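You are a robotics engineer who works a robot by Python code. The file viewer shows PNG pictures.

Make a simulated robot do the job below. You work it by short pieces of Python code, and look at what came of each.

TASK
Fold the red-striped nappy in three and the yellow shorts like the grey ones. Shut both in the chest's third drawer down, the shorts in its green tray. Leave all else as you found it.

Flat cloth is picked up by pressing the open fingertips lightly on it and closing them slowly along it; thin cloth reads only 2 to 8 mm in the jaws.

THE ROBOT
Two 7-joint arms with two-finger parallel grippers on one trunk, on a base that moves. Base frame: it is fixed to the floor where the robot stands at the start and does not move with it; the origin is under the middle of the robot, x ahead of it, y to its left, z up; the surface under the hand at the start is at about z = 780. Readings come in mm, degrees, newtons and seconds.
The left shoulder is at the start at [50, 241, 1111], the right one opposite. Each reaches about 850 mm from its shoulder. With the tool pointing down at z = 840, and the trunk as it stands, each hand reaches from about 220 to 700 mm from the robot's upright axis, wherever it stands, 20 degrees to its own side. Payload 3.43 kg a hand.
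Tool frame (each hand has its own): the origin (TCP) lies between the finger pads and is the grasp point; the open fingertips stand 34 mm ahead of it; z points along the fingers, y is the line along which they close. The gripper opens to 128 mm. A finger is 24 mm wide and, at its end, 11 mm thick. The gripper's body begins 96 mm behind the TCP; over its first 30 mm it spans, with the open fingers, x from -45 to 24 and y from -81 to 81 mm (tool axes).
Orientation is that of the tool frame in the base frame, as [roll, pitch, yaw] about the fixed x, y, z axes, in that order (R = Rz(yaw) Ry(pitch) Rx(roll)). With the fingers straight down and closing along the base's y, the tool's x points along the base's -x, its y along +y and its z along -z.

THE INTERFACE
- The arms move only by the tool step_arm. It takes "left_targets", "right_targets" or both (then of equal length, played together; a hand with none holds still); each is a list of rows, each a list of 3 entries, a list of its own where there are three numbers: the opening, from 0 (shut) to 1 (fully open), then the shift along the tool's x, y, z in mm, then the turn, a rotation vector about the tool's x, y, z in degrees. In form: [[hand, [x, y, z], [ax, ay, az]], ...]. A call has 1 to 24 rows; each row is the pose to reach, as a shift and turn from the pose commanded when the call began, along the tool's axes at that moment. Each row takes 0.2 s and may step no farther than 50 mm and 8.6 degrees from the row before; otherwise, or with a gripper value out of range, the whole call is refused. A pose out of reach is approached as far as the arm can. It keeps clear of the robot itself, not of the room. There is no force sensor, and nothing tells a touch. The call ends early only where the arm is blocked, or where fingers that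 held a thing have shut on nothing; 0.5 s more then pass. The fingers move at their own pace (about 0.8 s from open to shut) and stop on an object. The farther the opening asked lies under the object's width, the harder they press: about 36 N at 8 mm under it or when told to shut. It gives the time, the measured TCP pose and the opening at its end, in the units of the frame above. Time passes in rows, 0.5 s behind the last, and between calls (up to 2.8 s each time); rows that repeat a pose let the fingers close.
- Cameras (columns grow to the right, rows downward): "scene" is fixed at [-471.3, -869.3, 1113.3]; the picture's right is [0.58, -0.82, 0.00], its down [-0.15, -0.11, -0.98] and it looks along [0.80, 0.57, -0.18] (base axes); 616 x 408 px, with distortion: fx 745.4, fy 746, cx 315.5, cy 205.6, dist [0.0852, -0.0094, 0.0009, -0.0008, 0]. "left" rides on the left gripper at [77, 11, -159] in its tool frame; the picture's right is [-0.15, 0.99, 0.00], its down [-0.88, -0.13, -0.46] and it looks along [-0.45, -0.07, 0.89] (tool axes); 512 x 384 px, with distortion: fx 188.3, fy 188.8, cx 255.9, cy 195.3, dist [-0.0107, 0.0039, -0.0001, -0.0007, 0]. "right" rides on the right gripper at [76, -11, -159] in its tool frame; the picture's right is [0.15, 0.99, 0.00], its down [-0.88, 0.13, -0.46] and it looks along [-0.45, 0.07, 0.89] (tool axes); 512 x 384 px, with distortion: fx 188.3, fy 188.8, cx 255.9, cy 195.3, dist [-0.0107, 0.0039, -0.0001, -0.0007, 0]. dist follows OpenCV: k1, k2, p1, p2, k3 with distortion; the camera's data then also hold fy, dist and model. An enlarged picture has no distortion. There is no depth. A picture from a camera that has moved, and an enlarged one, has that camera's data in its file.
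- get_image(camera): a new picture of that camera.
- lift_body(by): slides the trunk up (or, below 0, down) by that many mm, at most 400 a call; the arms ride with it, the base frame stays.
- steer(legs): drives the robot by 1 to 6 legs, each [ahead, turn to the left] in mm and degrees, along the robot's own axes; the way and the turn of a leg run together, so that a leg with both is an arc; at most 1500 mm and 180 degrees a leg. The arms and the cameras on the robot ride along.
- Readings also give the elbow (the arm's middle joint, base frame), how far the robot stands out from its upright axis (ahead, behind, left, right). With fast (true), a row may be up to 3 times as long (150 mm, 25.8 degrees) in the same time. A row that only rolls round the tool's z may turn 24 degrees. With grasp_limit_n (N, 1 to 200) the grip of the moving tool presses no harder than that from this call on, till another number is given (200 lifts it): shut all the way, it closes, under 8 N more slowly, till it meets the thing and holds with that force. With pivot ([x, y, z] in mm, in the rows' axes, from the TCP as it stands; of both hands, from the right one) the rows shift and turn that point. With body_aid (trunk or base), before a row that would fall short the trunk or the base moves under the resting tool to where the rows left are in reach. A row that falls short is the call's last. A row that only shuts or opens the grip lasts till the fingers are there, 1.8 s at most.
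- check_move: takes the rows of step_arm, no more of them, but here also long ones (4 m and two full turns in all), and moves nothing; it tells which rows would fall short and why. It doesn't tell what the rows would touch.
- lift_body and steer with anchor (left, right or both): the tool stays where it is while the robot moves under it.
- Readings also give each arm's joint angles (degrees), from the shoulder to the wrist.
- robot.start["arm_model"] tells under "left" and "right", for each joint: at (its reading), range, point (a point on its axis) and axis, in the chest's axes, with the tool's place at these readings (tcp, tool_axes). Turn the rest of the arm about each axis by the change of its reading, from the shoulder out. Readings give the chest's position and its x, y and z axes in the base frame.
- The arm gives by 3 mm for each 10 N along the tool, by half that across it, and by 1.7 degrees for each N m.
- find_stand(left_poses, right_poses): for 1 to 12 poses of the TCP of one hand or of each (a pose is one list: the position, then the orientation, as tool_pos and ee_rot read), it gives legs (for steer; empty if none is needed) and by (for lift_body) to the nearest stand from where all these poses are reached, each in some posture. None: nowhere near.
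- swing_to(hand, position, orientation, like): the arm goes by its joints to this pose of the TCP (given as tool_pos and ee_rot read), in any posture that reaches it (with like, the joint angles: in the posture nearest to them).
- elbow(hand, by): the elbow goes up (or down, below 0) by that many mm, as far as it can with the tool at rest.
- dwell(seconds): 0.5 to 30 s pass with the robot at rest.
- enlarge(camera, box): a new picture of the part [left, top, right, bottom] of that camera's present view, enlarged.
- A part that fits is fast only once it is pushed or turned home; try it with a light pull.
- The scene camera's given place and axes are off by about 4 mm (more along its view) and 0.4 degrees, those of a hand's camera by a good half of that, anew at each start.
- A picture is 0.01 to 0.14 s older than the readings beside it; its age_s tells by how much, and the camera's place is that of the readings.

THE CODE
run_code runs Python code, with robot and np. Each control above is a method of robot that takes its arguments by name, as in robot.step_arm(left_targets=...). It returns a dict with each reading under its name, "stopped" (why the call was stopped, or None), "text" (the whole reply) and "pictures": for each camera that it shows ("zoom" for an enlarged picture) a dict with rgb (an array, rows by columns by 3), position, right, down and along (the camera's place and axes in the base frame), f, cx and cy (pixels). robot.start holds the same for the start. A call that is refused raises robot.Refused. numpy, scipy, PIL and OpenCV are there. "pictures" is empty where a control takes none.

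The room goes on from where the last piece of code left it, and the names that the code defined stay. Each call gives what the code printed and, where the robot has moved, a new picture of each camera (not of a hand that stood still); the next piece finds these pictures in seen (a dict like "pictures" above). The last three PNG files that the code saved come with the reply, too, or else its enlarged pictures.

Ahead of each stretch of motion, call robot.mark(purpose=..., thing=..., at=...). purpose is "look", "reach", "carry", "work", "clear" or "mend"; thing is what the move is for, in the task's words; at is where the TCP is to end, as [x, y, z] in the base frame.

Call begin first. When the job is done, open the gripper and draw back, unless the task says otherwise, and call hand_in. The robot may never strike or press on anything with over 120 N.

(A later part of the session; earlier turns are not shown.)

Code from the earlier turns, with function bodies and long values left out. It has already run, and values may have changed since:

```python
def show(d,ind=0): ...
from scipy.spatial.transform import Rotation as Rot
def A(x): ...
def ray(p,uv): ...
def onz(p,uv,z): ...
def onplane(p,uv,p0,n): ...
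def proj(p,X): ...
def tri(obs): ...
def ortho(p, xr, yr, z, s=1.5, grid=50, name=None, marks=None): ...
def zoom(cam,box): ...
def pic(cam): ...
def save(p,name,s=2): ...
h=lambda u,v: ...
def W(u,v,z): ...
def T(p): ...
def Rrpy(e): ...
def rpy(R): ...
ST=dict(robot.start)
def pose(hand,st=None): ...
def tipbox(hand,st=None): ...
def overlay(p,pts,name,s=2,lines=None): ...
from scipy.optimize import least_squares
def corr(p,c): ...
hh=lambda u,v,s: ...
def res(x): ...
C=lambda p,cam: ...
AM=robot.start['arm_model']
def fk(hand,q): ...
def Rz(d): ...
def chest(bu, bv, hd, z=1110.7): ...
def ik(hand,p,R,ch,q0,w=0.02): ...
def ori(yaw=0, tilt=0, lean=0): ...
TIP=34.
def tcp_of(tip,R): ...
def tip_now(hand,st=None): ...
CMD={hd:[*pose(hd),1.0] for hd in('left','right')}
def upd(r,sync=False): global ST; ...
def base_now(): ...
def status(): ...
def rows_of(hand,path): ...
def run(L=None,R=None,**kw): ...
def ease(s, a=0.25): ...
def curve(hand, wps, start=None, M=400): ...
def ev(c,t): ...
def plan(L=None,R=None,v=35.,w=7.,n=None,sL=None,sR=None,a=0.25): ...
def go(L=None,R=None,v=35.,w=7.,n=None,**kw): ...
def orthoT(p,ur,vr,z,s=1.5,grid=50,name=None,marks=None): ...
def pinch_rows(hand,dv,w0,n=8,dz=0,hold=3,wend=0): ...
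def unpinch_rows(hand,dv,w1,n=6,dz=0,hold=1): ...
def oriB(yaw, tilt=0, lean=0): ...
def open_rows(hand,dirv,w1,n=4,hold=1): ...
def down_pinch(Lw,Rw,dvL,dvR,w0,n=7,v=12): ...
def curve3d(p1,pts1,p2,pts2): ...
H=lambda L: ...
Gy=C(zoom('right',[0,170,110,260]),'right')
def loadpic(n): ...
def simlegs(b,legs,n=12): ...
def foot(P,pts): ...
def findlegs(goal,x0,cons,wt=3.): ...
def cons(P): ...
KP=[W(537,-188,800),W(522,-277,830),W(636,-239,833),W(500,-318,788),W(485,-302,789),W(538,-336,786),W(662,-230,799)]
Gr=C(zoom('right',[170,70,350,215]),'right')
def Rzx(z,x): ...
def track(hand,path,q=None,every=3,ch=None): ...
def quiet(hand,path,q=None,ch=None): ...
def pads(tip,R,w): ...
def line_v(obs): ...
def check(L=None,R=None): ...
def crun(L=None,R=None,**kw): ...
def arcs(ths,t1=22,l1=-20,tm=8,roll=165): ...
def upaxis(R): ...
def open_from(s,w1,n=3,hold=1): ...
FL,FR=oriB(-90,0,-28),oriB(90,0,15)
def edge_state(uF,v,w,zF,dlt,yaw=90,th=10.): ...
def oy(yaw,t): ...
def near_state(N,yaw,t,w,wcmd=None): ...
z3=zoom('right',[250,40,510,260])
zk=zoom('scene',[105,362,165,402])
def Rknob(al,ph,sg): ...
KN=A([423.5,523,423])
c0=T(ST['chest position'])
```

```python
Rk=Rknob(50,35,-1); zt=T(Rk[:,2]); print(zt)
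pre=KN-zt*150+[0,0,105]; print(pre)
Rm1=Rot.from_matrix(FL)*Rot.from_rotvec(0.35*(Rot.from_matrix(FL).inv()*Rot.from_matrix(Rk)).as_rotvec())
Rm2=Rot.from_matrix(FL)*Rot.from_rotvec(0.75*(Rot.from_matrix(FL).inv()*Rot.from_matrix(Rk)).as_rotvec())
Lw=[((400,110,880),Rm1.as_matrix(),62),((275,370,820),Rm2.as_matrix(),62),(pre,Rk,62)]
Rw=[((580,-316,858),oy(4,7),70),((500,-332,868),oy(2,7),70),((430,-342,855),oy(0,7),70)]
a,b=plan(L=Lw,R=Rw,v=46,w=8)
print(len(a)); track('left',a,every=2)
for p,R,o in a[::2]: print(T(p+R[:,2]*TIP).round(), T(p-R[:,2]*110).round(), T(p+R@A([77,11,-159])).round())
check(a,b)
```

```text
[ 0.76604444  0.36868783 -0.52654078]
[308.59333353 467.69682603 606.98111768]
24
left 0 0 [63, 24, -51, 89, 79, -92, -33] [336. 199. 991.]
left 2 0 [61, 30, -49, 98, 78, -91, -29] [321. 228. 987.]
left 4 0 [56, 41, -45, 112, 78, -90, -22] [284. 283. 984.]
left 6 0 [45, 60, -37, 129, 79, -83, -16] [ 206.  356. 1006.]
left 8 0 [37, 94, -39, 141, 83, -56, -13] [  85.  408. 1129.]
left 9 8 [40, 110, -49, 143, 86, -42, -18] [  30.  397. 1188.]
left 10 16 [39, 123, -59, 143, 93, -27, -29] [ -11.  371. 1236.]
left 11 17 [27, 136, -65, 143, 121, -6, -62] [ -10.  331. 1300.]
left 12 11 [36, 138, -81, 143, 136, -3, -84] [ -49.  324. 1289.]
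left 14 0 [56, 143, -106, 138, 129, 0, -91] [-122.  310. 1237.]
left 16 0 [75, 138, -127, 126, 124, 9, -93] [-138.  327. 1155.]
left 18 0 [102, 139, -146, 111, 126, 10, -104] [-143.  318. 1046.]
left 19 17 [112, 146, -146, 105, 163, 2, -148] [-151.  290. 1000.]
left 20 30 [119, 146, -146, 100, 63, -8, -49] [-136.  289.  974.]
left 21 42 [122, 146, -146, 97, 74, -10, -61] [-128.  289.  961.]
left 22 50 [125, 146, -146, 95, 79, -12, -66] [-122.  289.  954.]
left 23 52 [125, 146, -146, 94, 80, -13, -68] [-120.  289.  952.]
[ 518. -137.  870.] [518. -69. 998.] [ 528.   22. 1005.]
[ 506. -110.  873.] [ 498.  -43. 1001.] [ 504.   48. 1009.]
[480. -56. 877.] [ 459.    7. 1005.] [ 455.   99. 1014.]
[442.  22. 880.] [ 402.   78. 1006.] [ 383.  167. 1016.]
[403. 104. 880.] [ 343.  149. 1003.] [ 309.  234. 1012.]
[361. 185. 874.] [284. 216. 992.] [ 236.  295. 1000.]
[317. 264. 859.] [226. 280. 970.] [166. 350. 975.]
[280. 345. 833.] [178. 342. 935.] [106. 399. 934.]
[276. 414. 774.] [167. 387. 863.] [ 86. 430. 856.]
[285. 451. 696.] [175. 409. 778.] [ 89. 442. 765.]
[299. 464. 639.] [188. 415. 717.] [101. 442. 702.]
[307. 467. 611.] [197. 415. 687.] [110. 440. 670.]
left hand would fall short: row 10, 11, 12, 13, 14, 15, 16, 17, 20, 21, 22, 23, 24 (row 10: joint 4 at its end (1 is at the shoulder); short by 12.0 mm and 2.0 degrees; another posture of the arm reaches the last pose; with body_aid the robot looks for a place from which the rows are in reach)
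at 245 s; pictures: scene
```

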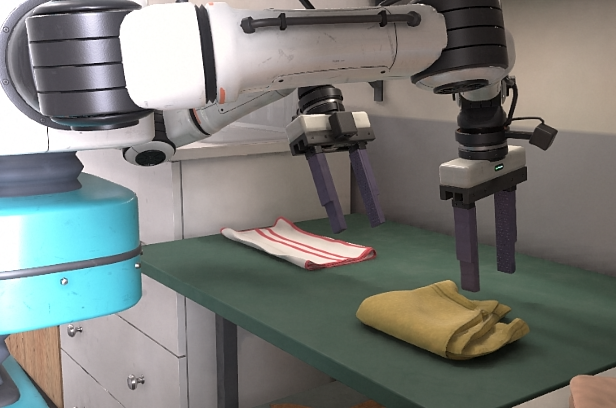

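```python
def slerp(Ra,Rb,s): return Ra@Rot.from_rotvec(s*Rot.from_matrix(Ra.T@Rb).as_rotvec()).as_matrix()
Rv=oriB(-15,0,0)
Lw=[((400,90,858),slerp(FL,Rv,.6),62),((285,320,828),Rv,62),((265,455,715),slerp(Rv,Rk,.5),62),(pre,Rk,62)]
a,b=plan(L=Lw,R=Rw,v=48,w=8.2,a=0.18)
print(len(a)); track('left',a,every=2)
for p,R,o in a[::2]: print(T(p+R[:,2]*TIP).round(), [T(p+R@A([0,s*81,-110])).round() for s in(-1,1)], T(p+R@A([77,11,-159])).round())
check(a,b)
```

```text
24
left 0 0 [63, 24, -51, 89, 79, -92, -32] [336. 199. 991.]
left 2 0 [62, 29, -50, 97, 78, -94, -23] [324. 225. 989.]
left 4 0 [58, 39, -47, 109, 79, -97, -7] [294. 274. 989.]
left 6 0 [53, 52, -43, 120, 82, -99, 6] [ 246.  328. 1002.]
left 8 0 [46, 70, -38, 128, 87, -96, 14] [ 174.  382. 1040.]
left 10 0 [41, 93, -41, 131, 95, -84, 14] [  88.  408. 1124.]
left 12 0 [42, 111, -53, 129, 98, -73, 7] [  25.  396. 1189.]
left 14 0 [42, 120, -67, 124, 93, -57, -3] [  -7.  380. 1217.]
left 16 0 [46, 122, -91, 121, 71, -28, 1] [ -29.  375. 1213.]
left 18 0 [88, 128, -132, 115, 30, -21, 14] [-100.  360. 1104.]
left 20 13 [119, 146, -146, 103, 39, -15, -23] [-136.  289.  974.]
left 21 35 [122, 146, -146, 98, 60, -13, -46] [-128.  289.  962.]
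left 22 48 [125, 146, -146, 95, 75, -13, -62] [-122.  289.  954.]
left 23 52 [125, 146, -146, 94, 80, -13, -68] [-120.  289.  952.]
[ 518. -136.  870.] [array([436., -70., 998.]), array([598., -68., 997.])] [ 527.   22. 1005.]
[ 502. -105.  869.] [array([ 417.,  -54., 1002.]), array([578., -33., 997.])] [ 497.   48. 1010.]
[468. -42. 867.] [array([ 383.,  -21., 1007.]), array([534.,  37., 996.])] [ 438.   96. 1019.]
[428.  36. 862.] [array([ 350.,   25., 1007.]), array([481., 119., 994.])] [ 376.  150. 1028.]
[384. 120. 856.] [array([ 322.,   81., 1004.]), array([426., 205., 991.])] [ 318.  207. 1033.]
[338. 202. 848.] [array([296., 143., 997.]), array([369., 287., 986.])] [ 267.  264. 1034.]
[296. 286. 836.] [array([273., 213., 982.]), array([319., 368., 977.])] [ 225.  324. 1028.]
[276. 371. 804.] [array([244., 285., 942.]), array([286., 441., 954.])] [190. 391. 993.]
[267. 437. 748.] [array([204., 337., 864.]), array([241., 490., 902.])] [139. 439. 912.]
[268. 460. 689.] [array([179., 350., 774.]), array([205., 496., 838.])] [104. 446. 816.]
[289. 467. 637.] [array([185., 349., 688.]), array([195., 488., 771.])] [101. 442. 723.]
[306. 468. 610.] [array([196., 348., 642.]), array([198., 482., 734.])] [110. 440. 673.]
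left hand would fall short: row 21, 22, 23, 24 (row 21: joint 2, 3 at its end (1 is at the shoulder); short by 9.0 mm and 2.0 degrees; another posture of the arm reaches the last pose; with body_aid the robot looks for a place from which the rows are in reach)
at 245 s; pictures: scene
```

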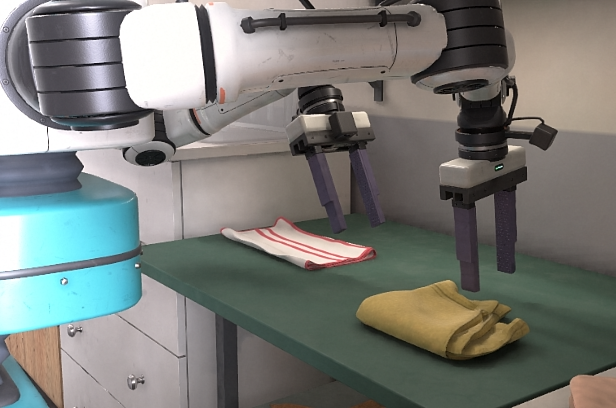

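```python
chN=(A(ST['chest position']),A(ST['chest axes']).T)
def world(hand,q,ch):
    p,R,pts=fk(hand,q); return ch[0]+ch[1]@p, ch[1]@R, [T(ch[0]+ch[1]@x) for x in pts]
def jsim(hand,q0,q1,ch,n=10):
    for s in np.linspace(0,1,n+1):
        q=q0+(q1-q0)*s; p,R,pts=world(hand,q,ch)
        print(round(s,1),'tip',T(p+R[:,2]*TIP).round(),'body',[T(p+R@A([0,k*81,-110])).round() for k in(-1,1)],'cam',T(p+R@A([77,11,-159])).round(),'elb',pts[3].round())
q0=A(ST['left_joint angles'])
pre=KN-zt*150+[0,0,100]
q1,e,el=ik('left',tcp_of(pre,Rk),Rk,chN,A([-15,44,0,80,9,10,10.])); print(q1.round(),e,el)
jsim('left',q0,q1,chN)
print(robot.swing_to.__doc__)
```

```text
[-48.  26.  27.  91.   0.  -1.   2.] 0.006786271258367916 [-117.93594756  249.95701809  912.08280488]
0.0 tip [ 520. -140.  870.] body [array([438., -72., 997.]), array([600., -72., 997.])] cam [ 530.   19. 1004.] elb [337. 196. 992.]
0.1 tip [ 553. -141.  836.] body [array([457., -76., 952.]), array([615., -40., 951.])] cam [527.  33. 945.] elb [310. 201. 945.]
0.2 tip [ 586. -120.  796.] body [array([474., -66., 905.]), array([620.,   4., 899.])] cam [517.  55. 886.] elb [274. 205. 904.]
0.3 tip [609. -75. 749.] body [array([486., -42., 854.]), array([611.,  60., 844.])] cam [499.  84. 827.] elb [231. 210. 871.]
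0.4 tip [617. -10. 697.] body [array([488.,  -5., 800.]), array([585., 124., 789.])] cam [472. 120. 770.] elb [183. 216. 847.]
0.5 tip [605.  71. 646.] body [array([475.,  46., 746.]), array([543., 193., 740.])] cam [433. 165. 718.] elb [131. 222. 832.]
0.6 tip [570. 161. 603.] body [array([445., 105., 696.]), array([484., 262., 702.])] cam [383. 216. 675.] elb [ 77. 228. 828.]
0.7 tip [516. 252. 575.] body [array([399., 169., 656.]), array([415., 328., 681.])] cam [321. 272. 645.] elb [ 23. 233. 834.]
0.8 tip [450. 338. 565.] body [array([339., 233., 631.]), array([340., 388., 678.])] cam [252. 330. 631.] elb [-29. 239. 850.]
0.9 tip [378. 411. 576.] body [array([271., 294., 622.]), array([266., 440., 693.])] cam [181. 386. 637.] elb [-77. 245. 877.]
1.0 tip [309. 468. 602.] body [array([198., 348., 631.]), array([198., 481., 724.])] cam [111. 439. 662.] elb [-118.  250.  912.]
None
at 245 s; pictures: none, as the robot has not moved
```

```python
Rv=oriB(-25,0,0)
for mid in [(265,300,835),(250,380,820)]:
    Lw=[((395,80,858),slerp(FL,Rv,.6),62),(mid,Rv,62)]
    a,b=plan(L=Lw,R=Rw,v=46,w=8,a=0.2)
    qm,em,el,Q=quiet('left',a); print(len(a),qm.round(),em,el)
    for q1g in ([-20,55,-20,90,-30,-20,50.],[-30,50,0,90,0,0,10.]):
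        q1,e,el=ik('left',tcp_of(pre,Rk),Rk,chN,A(q1g)); print(q1.round(),e,el)
        jsim('left',qm,q1,chN,n=6)
```

```text
14 [ 44. 118. -59. 132.  98. -69.  -4.] 0 [  -4.  383. 1211.]
[-57.  53.   3.  91. -74. -29. 105.] 0.037087487161075794 [-66.05336197 353.41218999 993.24807521]
0.0 tip [265. 300. 835.] body [array([231., 227., 979.]), array([299., 373., 979.])] cam [ 200.  342. 1028.] elb [  -4.  383. 1211.]
0.2 tip [367. 365. 805.] body [array([308., 256., 913.]), array([364., 399., 966.])] cam [258. 355. 982.] elb [  56.  400. 1185.]
0.3 tip [456. 388. 777.] body [array([372., 267., 853.]), array([406., 404., 933.])] cam [303. 358. 914.] elb [  91.  407. 1135.]
0.5 tip [504. 394. 744.] body [array([404., 273., 795.]), array([414., 409., 883.])] cam [320. 362. 836.] elb [  94.  406. 1075.]
0.7 tip [496. 407. 704.] body [array([389., 286., 737.]), array([383., 423., 823.])] cam [299. 376. 761.] elb [  63.  397. 1023.]
0.8 tip [432. 433. 654.] body [array([322., 312., 679.]), array([311., 449., 766.])] cam [231. 403. 697.] elb [  5. 379. 992.]
1.0 tip [309. 468. 602.] body [array([198., 348., 631.]), array([198., 481., 724.])] cam [111. 439. 662.] elb [-66. 353. 993.]
[-48.  26.  27.  91.  -4.  -1.   6.] 0.0054269219079200156 [-117.93098922  250.18849808  912.2557435 ]
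0.0 tip [265. 300. 835.] body [array([231., 227., 979.]), array([299., 373., 979.])] cam [ 200.  342. 1028.] elb [  -4.  383. 1211.]
0.2 tip [398. 278. 809.] body [array([311., 213., 934.]), array([404., 343., 961.])] cam [291. 333. 979.] elb [  66.  404. 1164.]
0.3 tip [501. 231. 791.] body [array([377., 186., 890.]), array([471., 310., 933.])] cam [357. 311. 918.] elb [ 102.  406. 1090.]
0.5 tip [560. 220. 774.] body [array([416., 179., 844.]), array([494., 311., 895.])] cam [388. 305. 853.] elb [  95.  391. 1008.]
0.7 tip [562. 272. 736.] body [array([416., 211., 782.]), array([464., 355., 839.])] cam [368. 332. 780.] elb [ 46. 358. 941.]
0.8 tip [483. 369. 669.] body [array([350., 277., 703.]), array([366., 423., 773.])] cam [279. 386. 707.] elb [-31. 311. 906.]
1.0 tip [309. 468. 602.] body [array([198., 348., 631.]), array([198., 481., 724.])] cam [111. 439. 662.] elb [-118.  250.  912.]
17 [ 44. 122. -68. 121. 101. -63. -22.] 0 [ -20.  374. 1223.]
[-57.  53.   3.  91. -74. -29. 105.] 0.037087487161075794 [-66.05336197 353.41218999 993.24807521]
0.0 tip [250. 380. 820.] body [array([216., 307., 964.]), array([284., 453., 964.])] cam [ 185.  422. 1013.] elb [ -20.  374. 1223.]
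0.2 tip [335. 449. 789.] body [array([283., 334., 896.]), array([351., 470., 953.])] cam [246. 429. 977.] elb [  47.  395. 1199.]
0.3 tip [424. 462. 756.] body [array([345., 336., 828.]), array([399., 459., 919.])] cam [291. 421. 910.] elb [  88.  406. 1148.]
0.5 tip [477. 446. 718.] body [array([378., 323., 765.]), array([409., 444., 868.])] cam [306. 409. 831.] elb [  94.  407. 1086.]
0.7 tip [477. 434. 679.] body [array([368., 314., 711.]), array([378., 441., 811.])] cam [285. 404. 754.] elb [  65.  398. 1029.]
0.8 tip [420. 442. 639.] body [array([308., 323., 665.]), array([307., 455., 759.])] cam [221. 414. 694.] elb [  7. 380. 995.]
1.0 tip [309. 468. 602.] body [array([198., 348., 631.]), array([198., 481., 724.])] cam [111. 439. 662.] elb [-66. 353. 993.]
[-48.  26.  27.  91.  -4.  -1.   6.] 0.0054269219079200156 [-117.93098922  250.18849808  912.2557435 ]
0.0 tip [250. 380. 820.] body [array([216., 307., 964.]), array([284., 453., 964.])] cam [ 185.  422. 1013.] elb [ -20.  374. 1223.]
0.2 tip [384. 363. 786.] body [array([301., 290., 909.]), array([400., 415., 942.])] cam [287. 406. 965.] elb [  56.  401. 1178.]
0.3 tip [490. 301. 755.] body [array([369., 249., 854.]), array([472., 362., 908.])] cam [358. 370. 900.] elb [  98.  407. 1103.]
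0.5 tip [549. 262. 733.] body [array([406., 219., 804.]), array([494., 339., 868.])] cam [385. 344. 831.] elb [  95.  394. 1018.]
0.7 tip [551. 287. 703.] body [array([404., 229., 751.]), array([462., 364., 819.])] cam [362. 351. 763.] elb [ 48. 362. 946.]
0.8 tip [476. 370. 653.] body [array([342., 281., 687.]), array([365., 423., 763.])] cam [274. 391. 698.] elb [-30. 313. 908.]
1.0 tip [309. 468. 602.] body [array([198., 348., 631.]), array([198., 481., 724.])] cam [111. 439. 662.] elb [-118.  250.  912.]
at 245 s; pictures: none, as the robot has not moved
```

```python
def ik_el(hand,p,R,ch,q0,ez):
    pc=ch[1].T@(A(p)-ch[0]); Rc=ch[1].T@R; lo,hi=A(AM[hand]['range']).T
    def f(q):
        a,b,pts=fk(hand,q)
        return np.r_[a-pc,np.degrees(Rot.from_matrix(b@Rc.T).as_rotvec())*4,0.3*((ch[1]@pts[3]+ch[0])[2]-ez),0.002*(q-q0)]
    s=least_squares(f,q0,bounds=(lo+1,hi-1)); return s.x
Rv=oriB(-20,0,0)
Lw=[((400,90,858),slerp(FL,Rv,.6),62),((285,330,828),Rv,62),((262,500,700),slerp(Rv,Rk,.35),62),(pre+[0,0,-50],Rk,62)]
a,b=plan(L=Lw,R=Rw,v=48,w=8.2,a=0.18); print(len(a))
for ez in (930,890):
    qs=ik_el('left',CMD['left'][0],CMD['left'][1],chN,q0,ez); print(ez,qs.round(),world('left',qs,chN)[2][3].round())
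    track('left',a,q=qs,every=2)
```

```text
25
930 [  51.    8.  -26.   88.   57. -110.  -41.] [320. 122. 930.]
left 0 0 [51, 8, -26, 89, 57, -111, -40] [318. 125. 928.]
left 2 0 [48, 12, -25, 97, 58, -114, -32] [308. 147. 919.]
left 4 0 [46, 27, -28, 110, 66, -114, -13] [287. 220. 927.]
left 6 0 [41, 43, -25, 122, 74, -114, 2] [241. 296. 945.]
left 8 0 [27, 57, -11, 128, 80, -113, 9] [172. 353. 966.]
left 10 0 [-3, 64, 19, 130, 81, -114, 7] [ 91. 379. 980.]
left 12 0 [-30, 61, 46, 126, 77, -114, -3] [ 22. 379. 984.]
left 14 0 [-38, 52, 56, 118, 66, -108, -23] [-22. 358. 965.]
left 16 0 [-41, 44, 58, 107, 58, -92, -40] [-56. 329. 943.]
left 18 0 [-40, 28, 54, 102, 52, -66, -54] [-88. 265. 899.]
left 20 0 [-36, 15, 49, 94, 55, -40, -71] [-90. 201. 863.]
left 22 0 [-31, 10, 46, 84, 78, -25, -101] [-73. 169. 842.]
left 24 0 [-26, 6, 49, 79, 89, -25, -119] [-54. 149. 829.]
890 [  48.    4.  -21.   89.   50. -114.  -45.] [311. 101. 918.]
left 0 0 [49, 5, -22, 89, 52, -114, -43] [314. 107. 921.]
left 2 0 [48, 12, -25, 97, 58, -114, -32] [308. 147. 919.]
left 4 0 [46, 27, -28, 110, 66, -114, -13] [287. 220. 927.]
left 6 0 [41, 43, -25, 122, 74, -114, 2] [241. 296. 945.]
left 8 0 [27, 57, -11, 128, 80, -113, 9] [172. 353. 966.]
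left 10 0 [-3, 64, 19, 130, 81, -114, 7] [ 91. 379. 980.]
left 12 0 [-30, 61, 46, 126, 77, -114, -3] [ 22. 379. 984.]
left 14 0 [-38, 52, 56, 118, 66, -108, -23] [-22. 358. 965.]
left 16 0 [-41, 44, 58, 107, 58, -92, -40] [-56. 329. 943.]
left 18 0 [-40, 28, 54, 102, 52, -66, -54] [-88. 265. 899.]
left 20 0 [-36, 15, 49, 94, 55, -40, -71] [-90. 201. 863.]
left 22 0 [-31, 10, 46, 84, 78, -25, -101] [-73. 169. 842.]
left 24 0 [-26, 6, 49, 79, 89, -25, -119] [-54. 149. 829.]
at 245 s; pictures: none, as the robot has not moved
```

```python
import itertools,time
t0=time.time(); res_=[]
pre2=KN-zt*150+[0,0,60]
for (y1,t1,l1),(y2,t2,l2),p2 in itertools.product([(-70,0,15),(-60,10,25),(-80,10,30)],[(-40,0,35),(-40,15,40),(-60,5,50),(-20,0,45)],[(330,400,830),(350,470,820)]):
    Lw=[((450,130,850),oriB(y1,t1,l1),62),(p2,oriB(y2,t2,l2),62),((310,540,690),slerp(oriB(y2,t2,l2),Rk,.5),62),(pre2,Rk,62)]
    a,_=plan(L=Lw,v=48,w=8.2,a=0.18)
    q,em,el,Q=quiet('left',a)
    res_.append((em,round(Q[:,1].max()),round(Q[:,3].max()),round(np.abs(Q[:,5]).max()),len(a),(y1,t1,l1),(y2,t2,l2),p2,q.round().astype(int).tolist()))
for x in sorted(res_,key=lambda x:(x[0],x[1])): print(x)
print(time.time()-t0)
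```

```text
(0, 105, 122, 114, 26, (-70, 0, 15), (-20, 0, 45), (350, 470, 820), [35, 69, -133, 81, -47, -68, 135])
(0, 106, 122, 114, 28, (-70, 0, 15), (-60, 5, 50), (350, 470, 820), [41, 67, -143, 81, -44, -71, 138])
(0, 106, 124, 114, 27, (-60, 10, 25), (-20, 0, 45), (350, 470, 820), [42, 67, -144, 81, -44, -71, 138])
(0, 107, 130, 114, 26, (-70, 0, 15), (-20, 0, 45), (330, 400, 830), [42, 67, -144, 81, -44, -71, 138])
(0, 108, 124, 114, 28, (-80, 10, 30), (-20, 0, 45), (350, 470, 820), [42, 67, -144, 81, -44, -71, 138])
(0, 109, 128, 114, 26, (-70, 0, 15), (-40, 0, 35), (330, 400, 830), [41, 67, -143, 81, -44, -71, 138])
(0, 109, 118, 114, 26, (-70, 0, 15), (-40, 0, 35), (350, 470, 820), [41, 67, -143, 81, -44, -71, 138])
(0, 109, 130, 114, 27, (-60, 10, 25), (-20, 0, 45), (330, 400, 830), [42, 67, -144, 81, -44, -71, 138])
(0, 110, 128, 114, 25, (-70, 0, 15), (-40, 15, 40), (350, 470, 820), [42, 67, -143, 81, -44, -71, 138])
(0, 110, 124, 114, 31, (-60, 10, 25), (-60, 5, 50), (350, 470, 820), [41, 67, -143, 81, -44, -71, 138])
(0, 111, 139, 114, 25, (-70, 0, 15), (-40, 15, 40), (330, 400, 830), [42, 67, -143, 81, -44, -71, 138])
(0, 111, 130, 114, 28, (-80, 10, 30), (-20, 0, 45), (330, 400, 830), [42, 67, -144, 81, -44, -71, 138])
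(0, 112, 139, 114, 27, (-60, 10, 25), (-40, 15, 40), (330, 400, 830), [41, 67, -143, 81, -44, -71, 138])
(0, 113, 132, 114, 27, (-70, 0, 15), (-60, 5, 50), (330, 400, 830), [41, 67, -143, 81, -44, -71, 138])
(0, 113, 130, 114, 27, (-60, 10, 25), (-40, 15, 40), (350, 470, 820), [42, 67, -143, 81, -44, -71, 138])
(0, 113, 125, 114, 30, (-80, 10, 30), (-60, 5, 50), (350, 470, 820), [41, 67, -143, 81, -44, -71, 138])
(0, 114, 129, 114, 28, (-60, 10, 25), (-40, 0, 35), (330, 400, 830), [41, 67, -143, 81, -44, -71, 138])
(0, 115, 123, 114, 29, (-60, 10, 25), (-40, 0, 35), (350, 470, 820), [41, 67, -143, 81, -44, -71, 138])
(0, 115, 139, 114, 27, (-80, 10, 30), (-40, 15, 40), (330, 400, 830), [41, 67, -143, 81, -44, -71, 138])
(0, 116, 132, 114, 29, (-60, 10, 25), (-60, 5, 50), (330, 400, 830), [41, 67, -143, 81, -44, -71, 138])
(0, 116, 130, 114, 27, (-80, 10, 30), (-40, 15, 40), (350, 470, 820), [42, 67, -143, 81, -44, -71, 138])
(0, 117, 129, 114, 28, (-80, 10, 30), (-40, 0, 35), (330, 400, 830), [41, 67, -143, 81, -44, -71, 138])
(0, 118, 123, 114, 29, (-80, 10, 30), (-40, 0, 35), (350, 470, 820), [41, 67, -143, 81, -44, -71, 138])
(0, 118, 132, 114, 29, (-80, 10, 30), (-60, 5, 50), (330, 400, 830), [41, 67, -143, 81, -44, -71, 138])
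12.316605567932129
at 245 s; pictures: none, as the robot has not moved
```

```python
res_=[]
for ez in (935,):
  qs=ik_el('left',CMD['left'][0],CMD['left'][1],chN,q0,ez)
  for (y1,t1,l1),(y2,t2,l2),p2 in itertools.product([(-70,12,-5),(-60,20,0),(-60,15,10)],[(-30,15,15),(-30,20,25),(-20,10,25),(-40,25,15)],[(340,380,830),(350,450,820)]):
    Lw=[((480,110,850),oriB(y1,t1,l1),62),(p2,oriB(y2,t2,l2),62),((315,510,690),slerp(oriB(y2,t2,l2),Rk,.5),62),(pre2,Rk,62)]
    a,_=plan(L=Lw,v=48,w=8.2,a=0.18)
    q,em,el,Q=quiet('left',a,q=qs)
    res_.append((em,round(Q[:,1].max()),round(Q[:,3].max()),round(np.abs(Q[:,5]).max()),round(np.abs(np.diff(Q,axis=0)).max()),len(a),(y1,t1,l1),(y2,t2,l2),p2,q.round().astype(int).tolist(),el))
for x in sorted(res_,key=lambda x:(x[0],x[1])): print(x)
```

```text
(0, 56, 132, 114, 14, 24, (-60, 20, 0), (-30, 15, 15), (340, 380, 830), [-25, 4, 51, 81, 84, -28, -116], array([-52., 141., 826.]))
(0, 56, 138, 114, 16, 24, (-60, 20, 0), (-40, 25, 15), (340, 380, 830), [-23, 2, 55, 81, 81, -31, -117], array([-40., 130., 820.]))
(0, 57, 127, 114, 14, 24, (-60, 20, 0), (-30, 15, 15), (350, 450, 820), [-25, 3, 53, 81, 83, -29, -116], array([-48., 137., 824.]))
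(0, 57, 139, 114, 16, 23, (-60, 20, 0), (-30, 20, 25), (340, 380, 830), [-44, 31, 17, 81, 63, 9, -57], array([-96., 270., 909.]))
(0, 58, 131, 114, 15, 23, (-70, 12, -5), (-30, 15, 15), (340, 380, 830), [-26, 4, 51, 81, 84, -28, -116], array([-53., 141., 827.]))
(0, 58, 130, 114, 15, 24, (-60, 20, 0), (-40, 25, 15), (350, 450, 820), [-22, 2, 56, 81, 80, -32, -117], array([-37., 127., 819.]))
(0, 59, 136, 114, 17, 23, (-70, 12, -5), (-40, 25, 15), (340, 380, 830), [-22, 2, 56, 81, 80, -32, -117], array([-38., 128., 819.]))
(0, 59, 131, 114, 21, 24, (-60, 20, 0), (-30, 20, 25), (350, 450, 820), [-32, 10, 41, 81, 94, -19, -115], array([-78., 173., 846.]))
(0, 59, 128, 114, 17, 24, (-60, 20, 0), (-20, 10, 25), (350, 450, 820), [-44, 30, 18, 81, 56, 7, -52], array([-97., 263., 904.]))
(0, 60, 122, 114, 14, 23, (-70, 12, -5), (-30, 15, 15), (350, 450, 820), [-25, 3, 53, 81, 83, -29, -116], array([-48., 137., 824.]))
(0, 60, 138, 114, 16, 24, (-70, 12, -5), (-30, 20, 25), (340, 380, 830), [-44, 31, 17, 81, 63, 9, -57], array([-96., 269., 908.]))
(0, 60, 128, 114, 20, 23, (-70, 12, -5), (-30, 20, 25), (350, 450, 820), [-32, 10, 42, 81, 93, -19, -115], array([-76., 170., 844.]))
(0, 61, 126, 114, 16, 23, (-70, 12, -5), (-40, 25, 15), (350, 450, 820), [-21, 1, 57, 81, 79, -33, -117], array([-34., 125., 818.]))
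(0, 62, 124, 114, 18, 23, (-70, 12, -5), (-20, 10, 25), (350, 450, 820), [-44, 29, 19, 81, 55, 7, -51], array([-97., 263., 904.]))
(0, 64, 132, 114, 18, 24, (-70, 12, -5), (-20, 10, 25), (340, 380, 830), [-43, 28, 20, 81, 47, 6, -44], array([-98., 258., 900.]))
(0, 64, 133, 114, 18, 23, (-60, 20, 0), (-20, 10, 25), (340, 380, 830), [-43, 28, 20, 81, 47, 6, -44], array([-98., 258., 900.]))
(0, 112, 126, 114, 36, 25, (-60, 15, 10), (-20, 10, 25), (350, 450, 820), [37, 69, -136, 81, -47, -69, 136], array([ 142.,  380., 1002.]))
(0, 113, 133, 114, 37, 24, (-60, 15, 10), (-20, 10, 25), (340, 380, 830), [34, 70, -132, 81, -48, -68, 135], array([ 136.,  382., 1003.]))
(0, 116, 130, 114, 54, 25, (-60, 15, 10), (-30, 20, 25), (350, 450, 820), [41, 67, -143, 81, -44, -71, 138], array([ 155.,  375., 1000.]))
(0, 117, 139, 114, 41, 25, (-60, 15, 10), (-30, 20, 25), (340, 380, 830), [41, 67, -143, 81, -44, -71, 138], array([ 155.,  375., 1000.]))
(0, 120, 132, 114, 93, 25, (-60, 15, 10), (-30, 15, 15), (340, 380, 830), [41, 67, -143, 81, -44, -71, 138], array([ 154.,  376., 1000.]))
(0, 120, 126, 114, 94, 25, (-60, 15, 10), (-30, 15, 15), (350, 450, 820), [41, 67, -143, 81, -44, -71, 138], array([ 154.,  376., 1000.]))
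(77, 146, 138, 114, 64, 25, (-60, 15, 10), (-40, 25, 15), (340, 380, 830), [133, 146, -146, 83, 98, -22, -91], array([-96., 288., 926.]))
(77, 146, 130, 114, 51, 25, (-60, 15, 10), (-40, 25, 15), (350, 450, 820), [133, 146, -146, 83, 98, -22, -91], array([-96., 288., 926.]))
at 245 s; pictures: none, as the robot has not moved
```

```python
robot.mark(purpose='reach',thing="chest's third drawer",at=list(tcp_of(KN+zt*12,Rk)))
r=robot.elbow(hand='left',by=-62); upd(r); status()
R2_=oriB(-30,20,25)
Lw=[((480,110,850),oriB(-70,12,-5),62),((340,380,830),R2_,62),((315,505,690),slerp(R2_,Rk,.5),62),(pre2,Rk,62)]
Rw=[((580,-316,858),oy(4,7),70),((500,-332,868),oy(2,7),70),((430,-342,855),oy(0,7),70)]
a,_=plan(L=Lw,v=48,w=8.2,a=0.18); _,b=plan(R=Rw,v=25,n=12); print(len(a),len(b))
b=b+[b[-1]]*(len(a)-len(b))
track('left',a,every=2)
for p,R,o in a[::2]: print(T(p+R[:,2]*TIP).round(), [T(p+R@A([0,s*81,-110])).round() for s in(-1,1)], T(p+R@A([77,11,-159])).round())
print(check(a,b))
```

```text
t 246.1 stopped None base [  10.3 -138.8   -2.1] chest z 1110.7
left tip [ 520.3 -140.8  870.3] err [ 0.2 -0.6  0.3] 0.3 w 61.6 q [51, 9, -28, 88, 58, -109, -41] elb [320. 127. 932.]
right tip [ 611.8 -309.   814. ] err [-0.6  0.1  0.2] 0.3 w 70.2 q [95, 21, -105, 66, 94, -74, -53] elb [ 339. -490. 1130.]
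23 12
left 0 0 [51, 10, -27, 89, 58, -110, -41] [320. 131. 933.]
left 2 0 [50, 15, -26, 94, 58, -113, -39] [313. 158. 930.]
left 4 0 [47, 28, -27, 105, 61, -114, -33] [288. 229. 935.]
left 6 0 [40, 42, -23, 115, 60, -114, -28] [241. 293. 943.]
left 8 0 [26, 55, -13, 126, 56, -112, -20] [175. 344. 954.]
left 10 0 [1, 59, 9, 134, 49, -111, -14] [101. 365. 955.]
left 12 0 [-21, 50, 32, 139, 36, -110, -17] [ 25. 344. 925.]
left 14 0 [-34, 37, 46, 132, 30, -92, -29] [-45. 301. 904.]
left 16 0 [-38, 27, 50, 117, 33, -64, -42] [-84. 257. 891.]
left 18 0 [-39, 20, 44, 99, 45, -33, -57] [-99. 223. 879.]
left 20 0 [-44, 28, 25, 85, 61, -1, -59] [-103.  258.  905.]
left 22 0 [-44, 31, 17, 81, 61, 8, -55] [-96. 268. 908.]
[ 520. -134.  869.] [array([438., -68., 997.]), array([600., -67., 997.])] [ 530.   23. 1005.]
[517. -86. 866.] [array([431., -33., 996.]), array([ 593.,  -25., 1000.])] [ 518.   61. 1013.]
[504.   5. 858.] [array([407.,  28., 990.]), array([ 566.,   57., 1002.])] [ 480.  130. 1023.]
[482. 103. 851.] [array([377.,  90., 978.]), array([ 528.,  144., 1004.])] [ 429.  198. 1028.]
[445. 193. 845.] [array([340., 141., 962.]), array([ 472.,  224., 1005.])] [ 362.  250. 1027.]
[399. 269. 841.] [array([304., 181., 943.]), array([ 407.,  290., 1005.])] [ 293.  286. 1019.]
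[352. 350. 835.] [array([275., 232., 921.]), array([341., 357., 999.])] [ 231.  323. 1002.]
[329. 435. 801.] [array([254., 307., 875.]), array([299., 435., 964.])] [193. 391. 953.]
[318. 493. 730.] [array([230., 369., 795.]), array([265., 498., 886.])] [161. 457. 861.]
[312. 503. 641.] [array([209., 382., 689.]), array([227., 513., 783.])] [130. 472. 738.]
[309. 481. 579.] [array([200., 362., 613.]), array([204., 494., 707.])] [114. 453. 648.]
[309. 468. 562.] [array([198., 348., 591.]), array([198., 481., 684.])] [111. 439. 622.]
every row is in reach
True
at 246 s; pictures: scene
```

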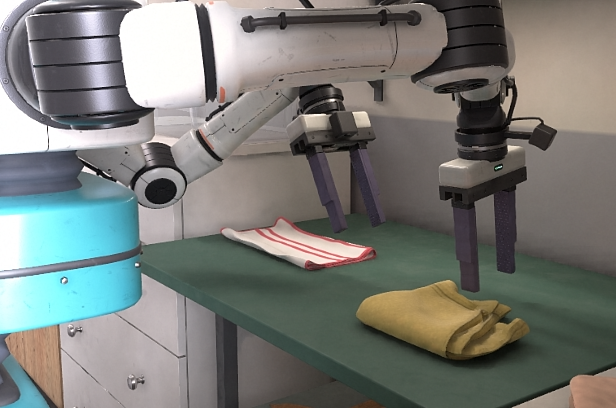

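```python
R2_=oriB(-28,13,23)
Lw=[((455,110,850),oriB(-70,10,-5),62),((322,385,830),R2_,62),((308,505,690),slerp(R2_,Rk,.55),62),(pre2,Rk,62)]
a,_=plan(L=Lw,v=48,w=8.2,a=0.18); _,b=plan(R=Rw,v=25,n=12); b=b+[b[-1]]*(len(a)-len(b))
q,em,el,Q=quiet('left',a); print(len(a),q.round(),em,el,Q.max(0).round())
if em<2 and Q[:,1].max()<75 and check(a,b):
    r=run(a,b); status()
```

```text
23 [-44.  31.  17.  81.  63.   9. -57.] 0 [-95. 270. 909.] [ 51.  64.  51. 136.  64.   9. -12.]
every row is in reach
t 251.2 stopped None base [  10.3 -138.8   -2.1] chest z 1110.6
left tip [308.8 467.  562.1] err [ 0.1 -0.6  0. ] 0.3 w 61.6 q [34, 70, -131, 81, -48, -68, 135] elb [ 135.  381. 1002.]
right tip [ 429.8 -342.   855.3] err [-0.3 -0.   0.3] 0.2 w 70.2 q [106, 47, -106, 118, 91, -78, -23] elb [ 258. -605. 1167.]
at 251 s; pictures: scene, right, left
```

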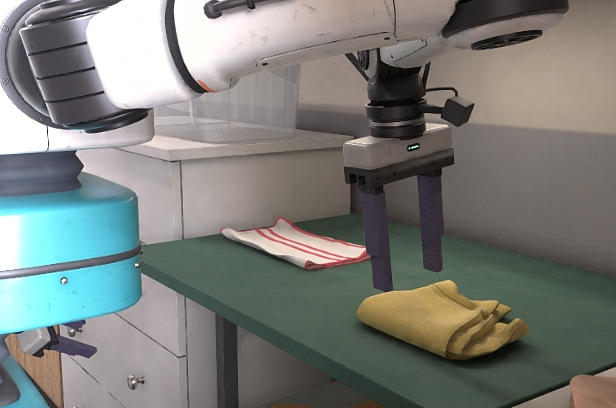

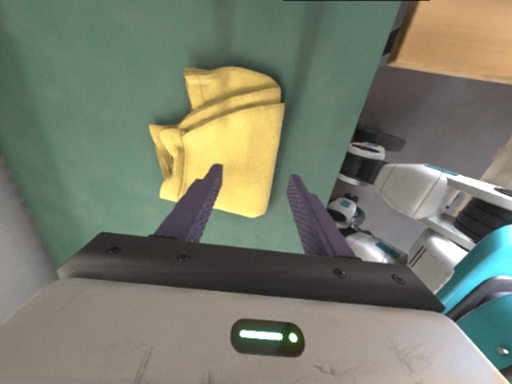

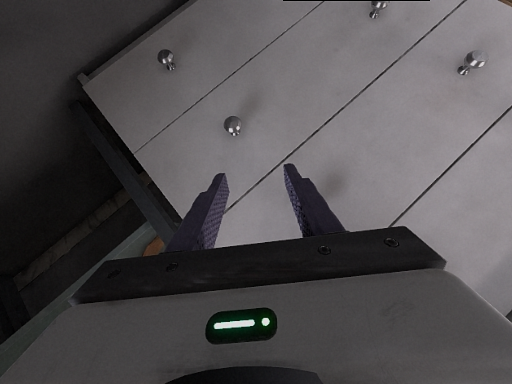

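```python
pl=pic('left'); cl=C(pl,'left')
zk=zoom('left',[195,90,275,150]); ck=C(zk,'left')
overlay(ck,[W(*KN),W(447,523,423),W(440,523,423)],'zk.png')
overlay(cl,[W(*KN),W(423.3,924,423),W(423.5,523,208),W(447,323,535),W(447,323,320),W(447,700,535),W(447,700,320)],'l.png')
K_A=ck
qn=A(ST['left_joint angles'])
for zc in (1020,990,960):
    ch=(W(c0[0],c0[1],zc),A(ST['chest axes']).T)
    path=[(tcp_of(KN-zt*s+[0,0,dz],Rk),Rk,0) for s,dz in[(150,60+zc-1110),(100,0),(50,0),(-12,0)]]+[(tcp_of(KN+zt*12-[du,0,0],Rk),Rk,0) for du in range(40,361,40)]
    print(zc); track('left',path,q=qn,ch=ch,every=3)
```

```text
1020
left 0 0 [34, 70, -131, 81, -48, -68, 135] [135. 382. 913.]
left 3 0 [32, 51, -128, 39, -49, -45, 154] [175. 325. 837.]
left 6 0 [22, 57, -129, 51, -49, -61, 154] [135. 347. 847.]
left 9 0 [7, 55, -130, 48, -47, -74, 160] [ 87. 342. 829.]
left 12 0 [-15, 44, -127, 28, -41, -80, 171] [  2. 304. 796.]
990
left 0 0 [34, 70, -131, 81, -48, -68, 135] [135. 382. 883.]
left 3 0 [37, 59, -127, 52, -50, -46, 146] [173. 352. 845.]
left 6 0 [27, 64, -129, 62, -51, -61, 149] [134. 369. 852.]
left 9 0 [11, 62, -131, 60, -49, -77, 156] [ 96. 364. 831.]
left 12 0 [-10, 52, -129, 45, -43, -87, 166] [ 30. 336. 793.]
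960
left 0 0 [34, 70, -131, 81, -48, -68, 135] [135. 382. 853.]
left 3 0 [41, 66, -124, 62, -51, -45, 140] [162. 372. 847.]
left 6 0 [30, 71, -128, 71, -54, -61, 145] [126. 385. 856.]
left 9 0 [15, 69, -131, 69, -53, -78, 153] [ 98. 381. 834.]
left 12 0 [-6, 59, -131, 56, -46, -91, 163] [ 46. 357. 789.]
at 251 s; pictures: zk.png, l.png
```

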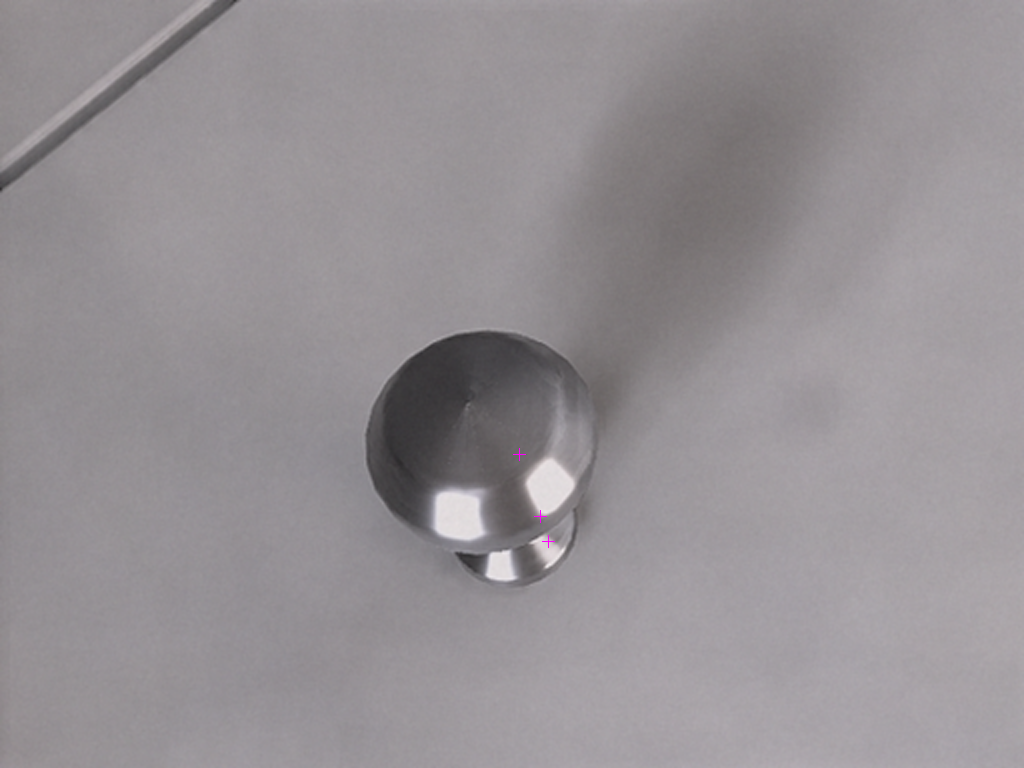

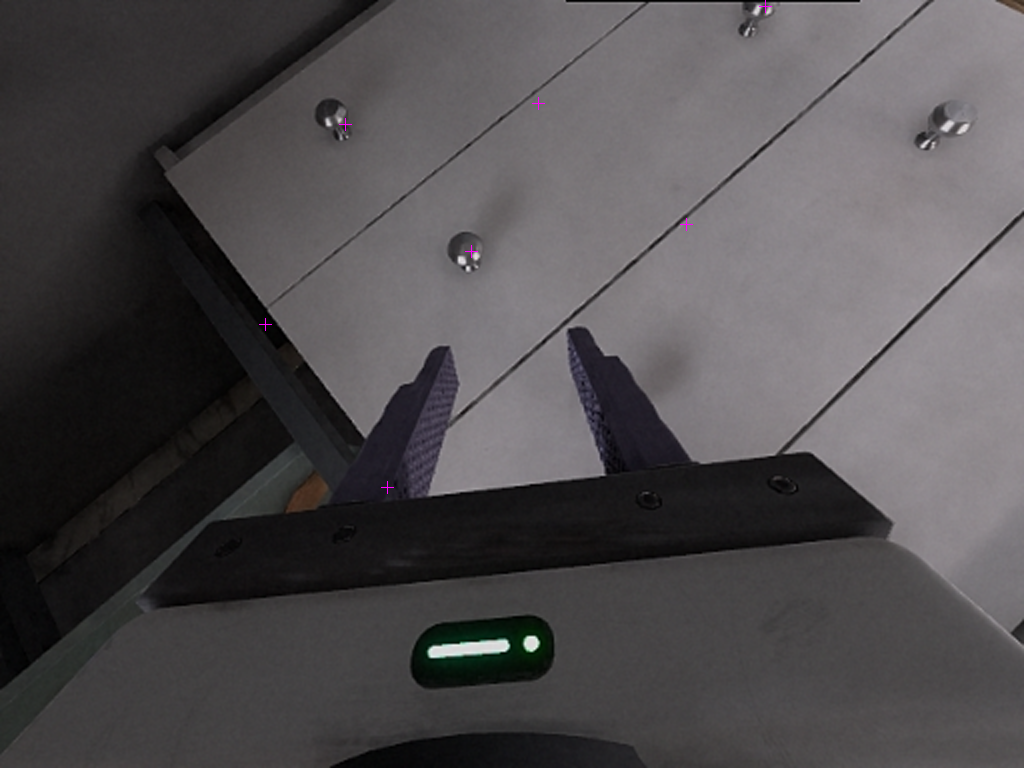

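```python
robot.mark(purpose='reach',thing="chest's third drawer",at=list(tcp_of(KN+zt*12,Rk)))
r=robot.lift_body(by=-105,anchor='right'); upd(r,True); status(); print(ST['stands out'])
pl=pic('left'); cl2=C(pl,'left'); uv=proj(cl2,[W(*KN)])[0]; print(uv)
zk=zoom('left',[uv[0]-40,uv[1]-30,uv[0]+40,uv[1]+30]); K_B=C(zk,'left'); save(zk,'zk.png',2)
```

```text
t 253.3 stopped None base [  10.3 -138.8   -2.1] chest z 1006.0
left tip [308.5 467.4 457.2] err [0. 0. 0.] 0.0 w 61.6 q [33, 70, -131, 81, -48, -68, 135] elb [135. 381. 898.]
right tip [ 429.8 -341.9  856.2] err [0. 0. 0.] 0.0 w 70.2 q [116, 46, -99, 113, 104, -89, -27] elb [ 245. -602. 1105.]
[480.0, 280.0, 660.0, 510.0]
[273.08740213 163.70567526]
at 253 s; pictures: scene, left, zk.png
```

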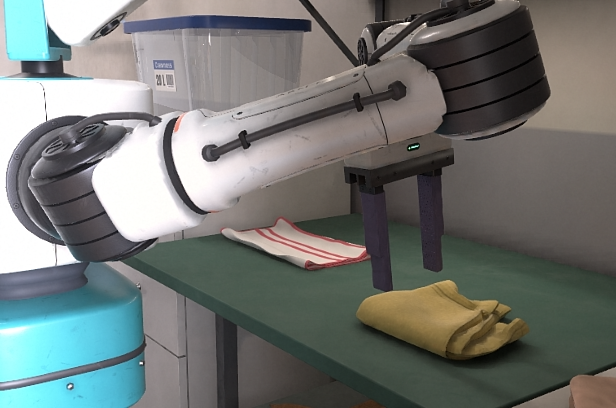

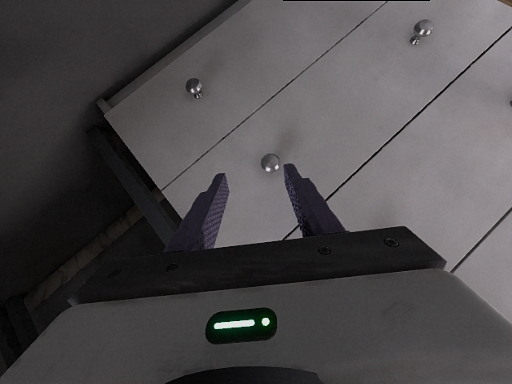

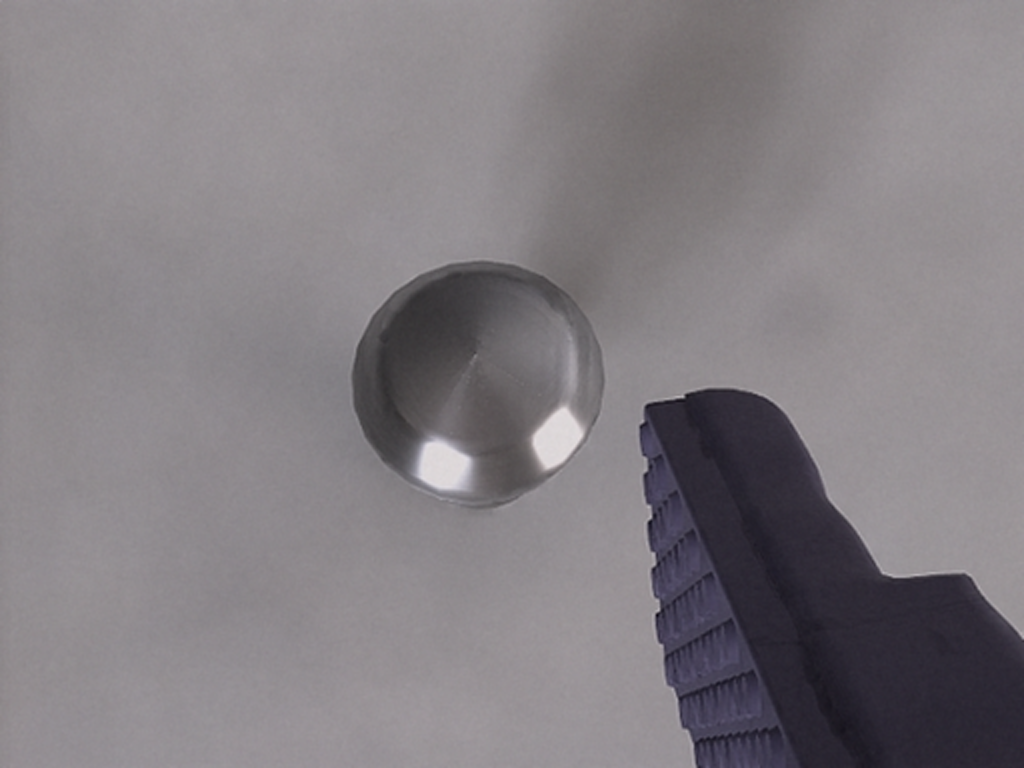

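```python
X,e=tri([(K_A,h(470,401)),(K_B,h(475,357))]); print('apex',T(X).round(1),e)
Xc,e=tri([(K_A,h(482,442)),(K_B,h(478.5,382))]); print('centre',T(Xc).round(1),e)
d=np.linalg.norm(Xc-A(K_B['position'])); print('dia',252/2/K_B['f']*d)
# foot of the knob, on the axis
v=T(ray(K_A,h(513,531))[0]); o=T(K_A['position']); Tc=T(Xc)
s=np.linalg.lstsq(v[1:,None],(Tc-o)[1:],rcond=None)[0][0]; print('foot',(o+v*s).round(1))
# other knobs
for nm,p1,p2 in [('4R',(166,57),(194,86))]:
    X2,e=tri([(cl,p1),(cl2,p2)]); print(nm,T(X2).round(1),e)
X2,e=tri([(cl,h(268,305)),(cl2,(162,190))]); print('corner 3/4',T(X2).round(1),e)
```

```text
apex [411.  519.8 419.5] [0.2 0.2]
centre [420.6 519.8 419.4] [0.2 0.2]
dia 35.12862776757418
foot [444.5 519.5 419.3]
4R [422.9 520.5 188.1] [0.2 0.2]
corner 3/4 [435.7 340.1 314.6] [0.2 0.2]
at 253 s; pictures: none, as the robot has not moved
```

```python
KN=A([420.6,519.8,419.4]); gk=KN+zt*14
robot.mark(purpose='reach',thing="chest's third drawer",at=list(tcp_of(gk,Rk)))
a,_=plan(L=[(KN-zt*35,Rk,60),(gk,Rk,60)],v=22)
p,R,o=a[-1]; a+=[(p,R,42/128),(p,R,0)]
r=crun(a,None); status()
zk=zoom('left',[176,120,336,240]); save(zk,'zk.png',2)
```

```text
every row is in reach
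t 256.8 stopped None base [  10.3 -138.8   -2.1] chest z 1005.4
left tip [431.8 526.3 412.8] err [0.5 1.3 0.8] 0.4 w 33.5 q [31, 55, -119, 45, -53, -44, 148] elb [166. 340. 837.]
right tip [ 429.8 -342.   855.3] err [ 0.  -0.1 -0.9] 0.0 w 70.2 q [116, 46, -99, 113, 104, -89, -27] elb [ 245. -602. 1104.]
at 257 s; pictures: scene, left, zk.png
```

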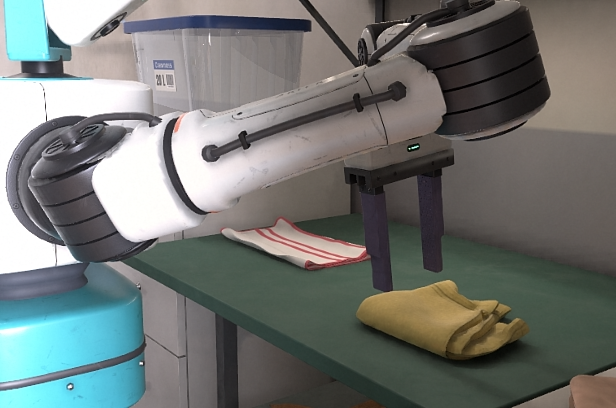

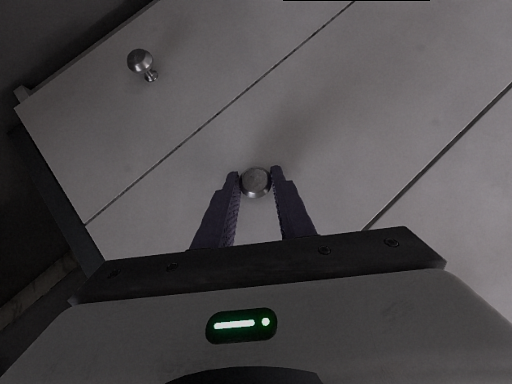

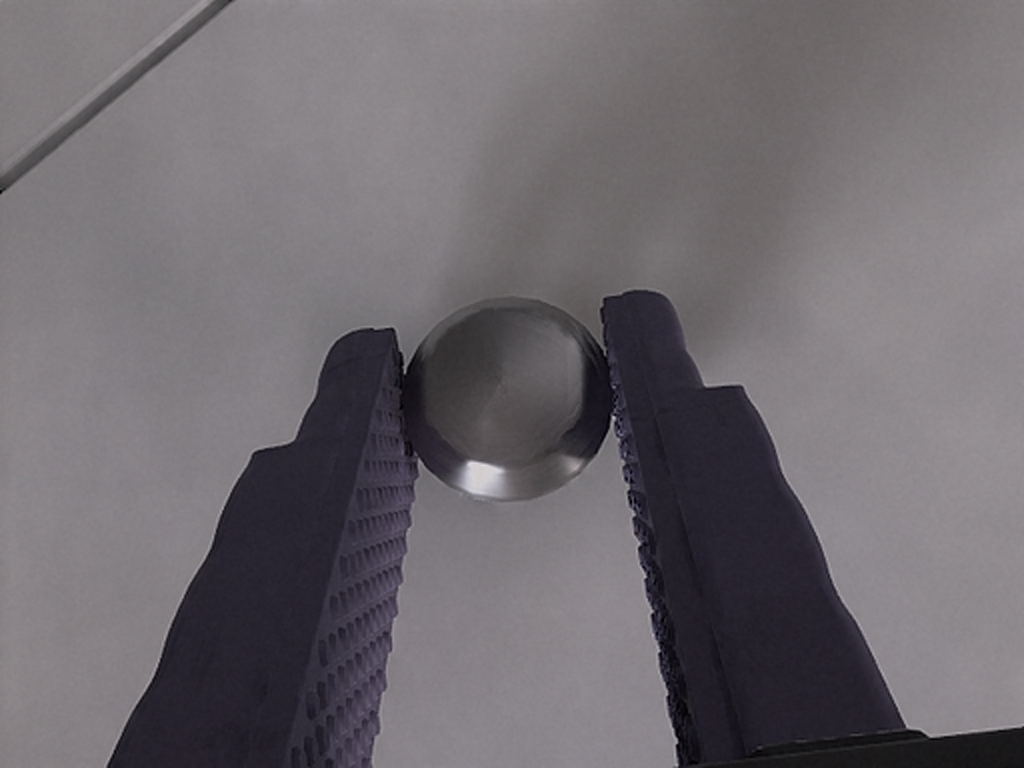

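```python
gk=gk+[0,1.3,0.8]
robot.mark(purpose='work',thing="chest's third drawer",at=list(tcp_of(gk-[300,0,0],Rk)))
a,_=plan(L=[(gk-[120,0,0],Rk,0)],v=14,a=0.3)
r=crun(a,None); status()
```

```text
every row is in reach
t 259.7 stopped None base [  10.3 -138.8   -2.1] chest z 1005.4
left tip [315.6 526.5 412.8] err [ 4.2  0.1 -0.2] 0.6 w 33.5 q [19, 61, -118, 55, -54, -59, 149] elb [122. 359. 846.]
right tip [ 429.9 -341.9  855.3] err [ 0.1 -0.1 -0.9] 0.0 w 70.2 q [116, 46, -99, 113, 104, -89, -27] elb [ 245. -602. 1104.]
at 260 s; pictures: scene, left
```

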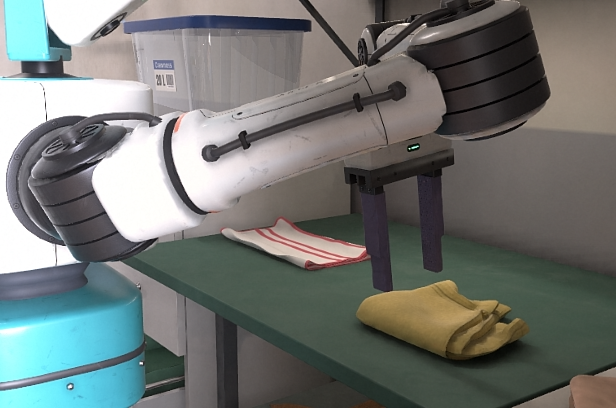

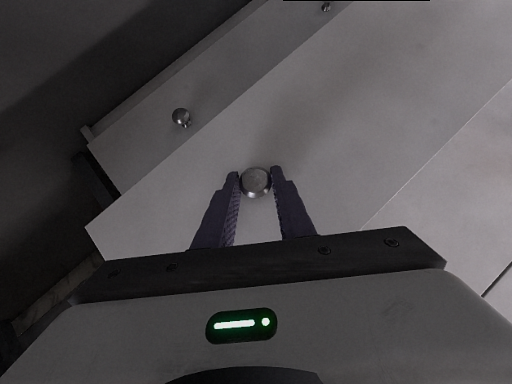

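```python
a,_=plan(L=[(gk-[262,0,0],Rk,0)],v=16,a=0.3)
r=crun(a,None); status()
z1=zoom('scene',[90,320,222,408]); save(z1,'z1.png',2)
```

```text
every row is in reach
t 262.6 stopped None base [  10.3 -138.8   -2.1] chest z 1005.4
left tip [174.1 526.5 412.9] err [ 4.6  0.2 -0.2] 0.8 w 33.5 q [1, 58, -120, 51, -52, -75, 157] elb [ 70. 351. 824.]
right tip [ 429.8 -341.8  855.3] err [ 0.1  0.  -0.9] 0.0 w 70.2 q [116, 46, -99, 113, 104, -89, -27] elb [ 245. -602. 1104.]
at 263 s; pictures: scene, left, z1.png
```

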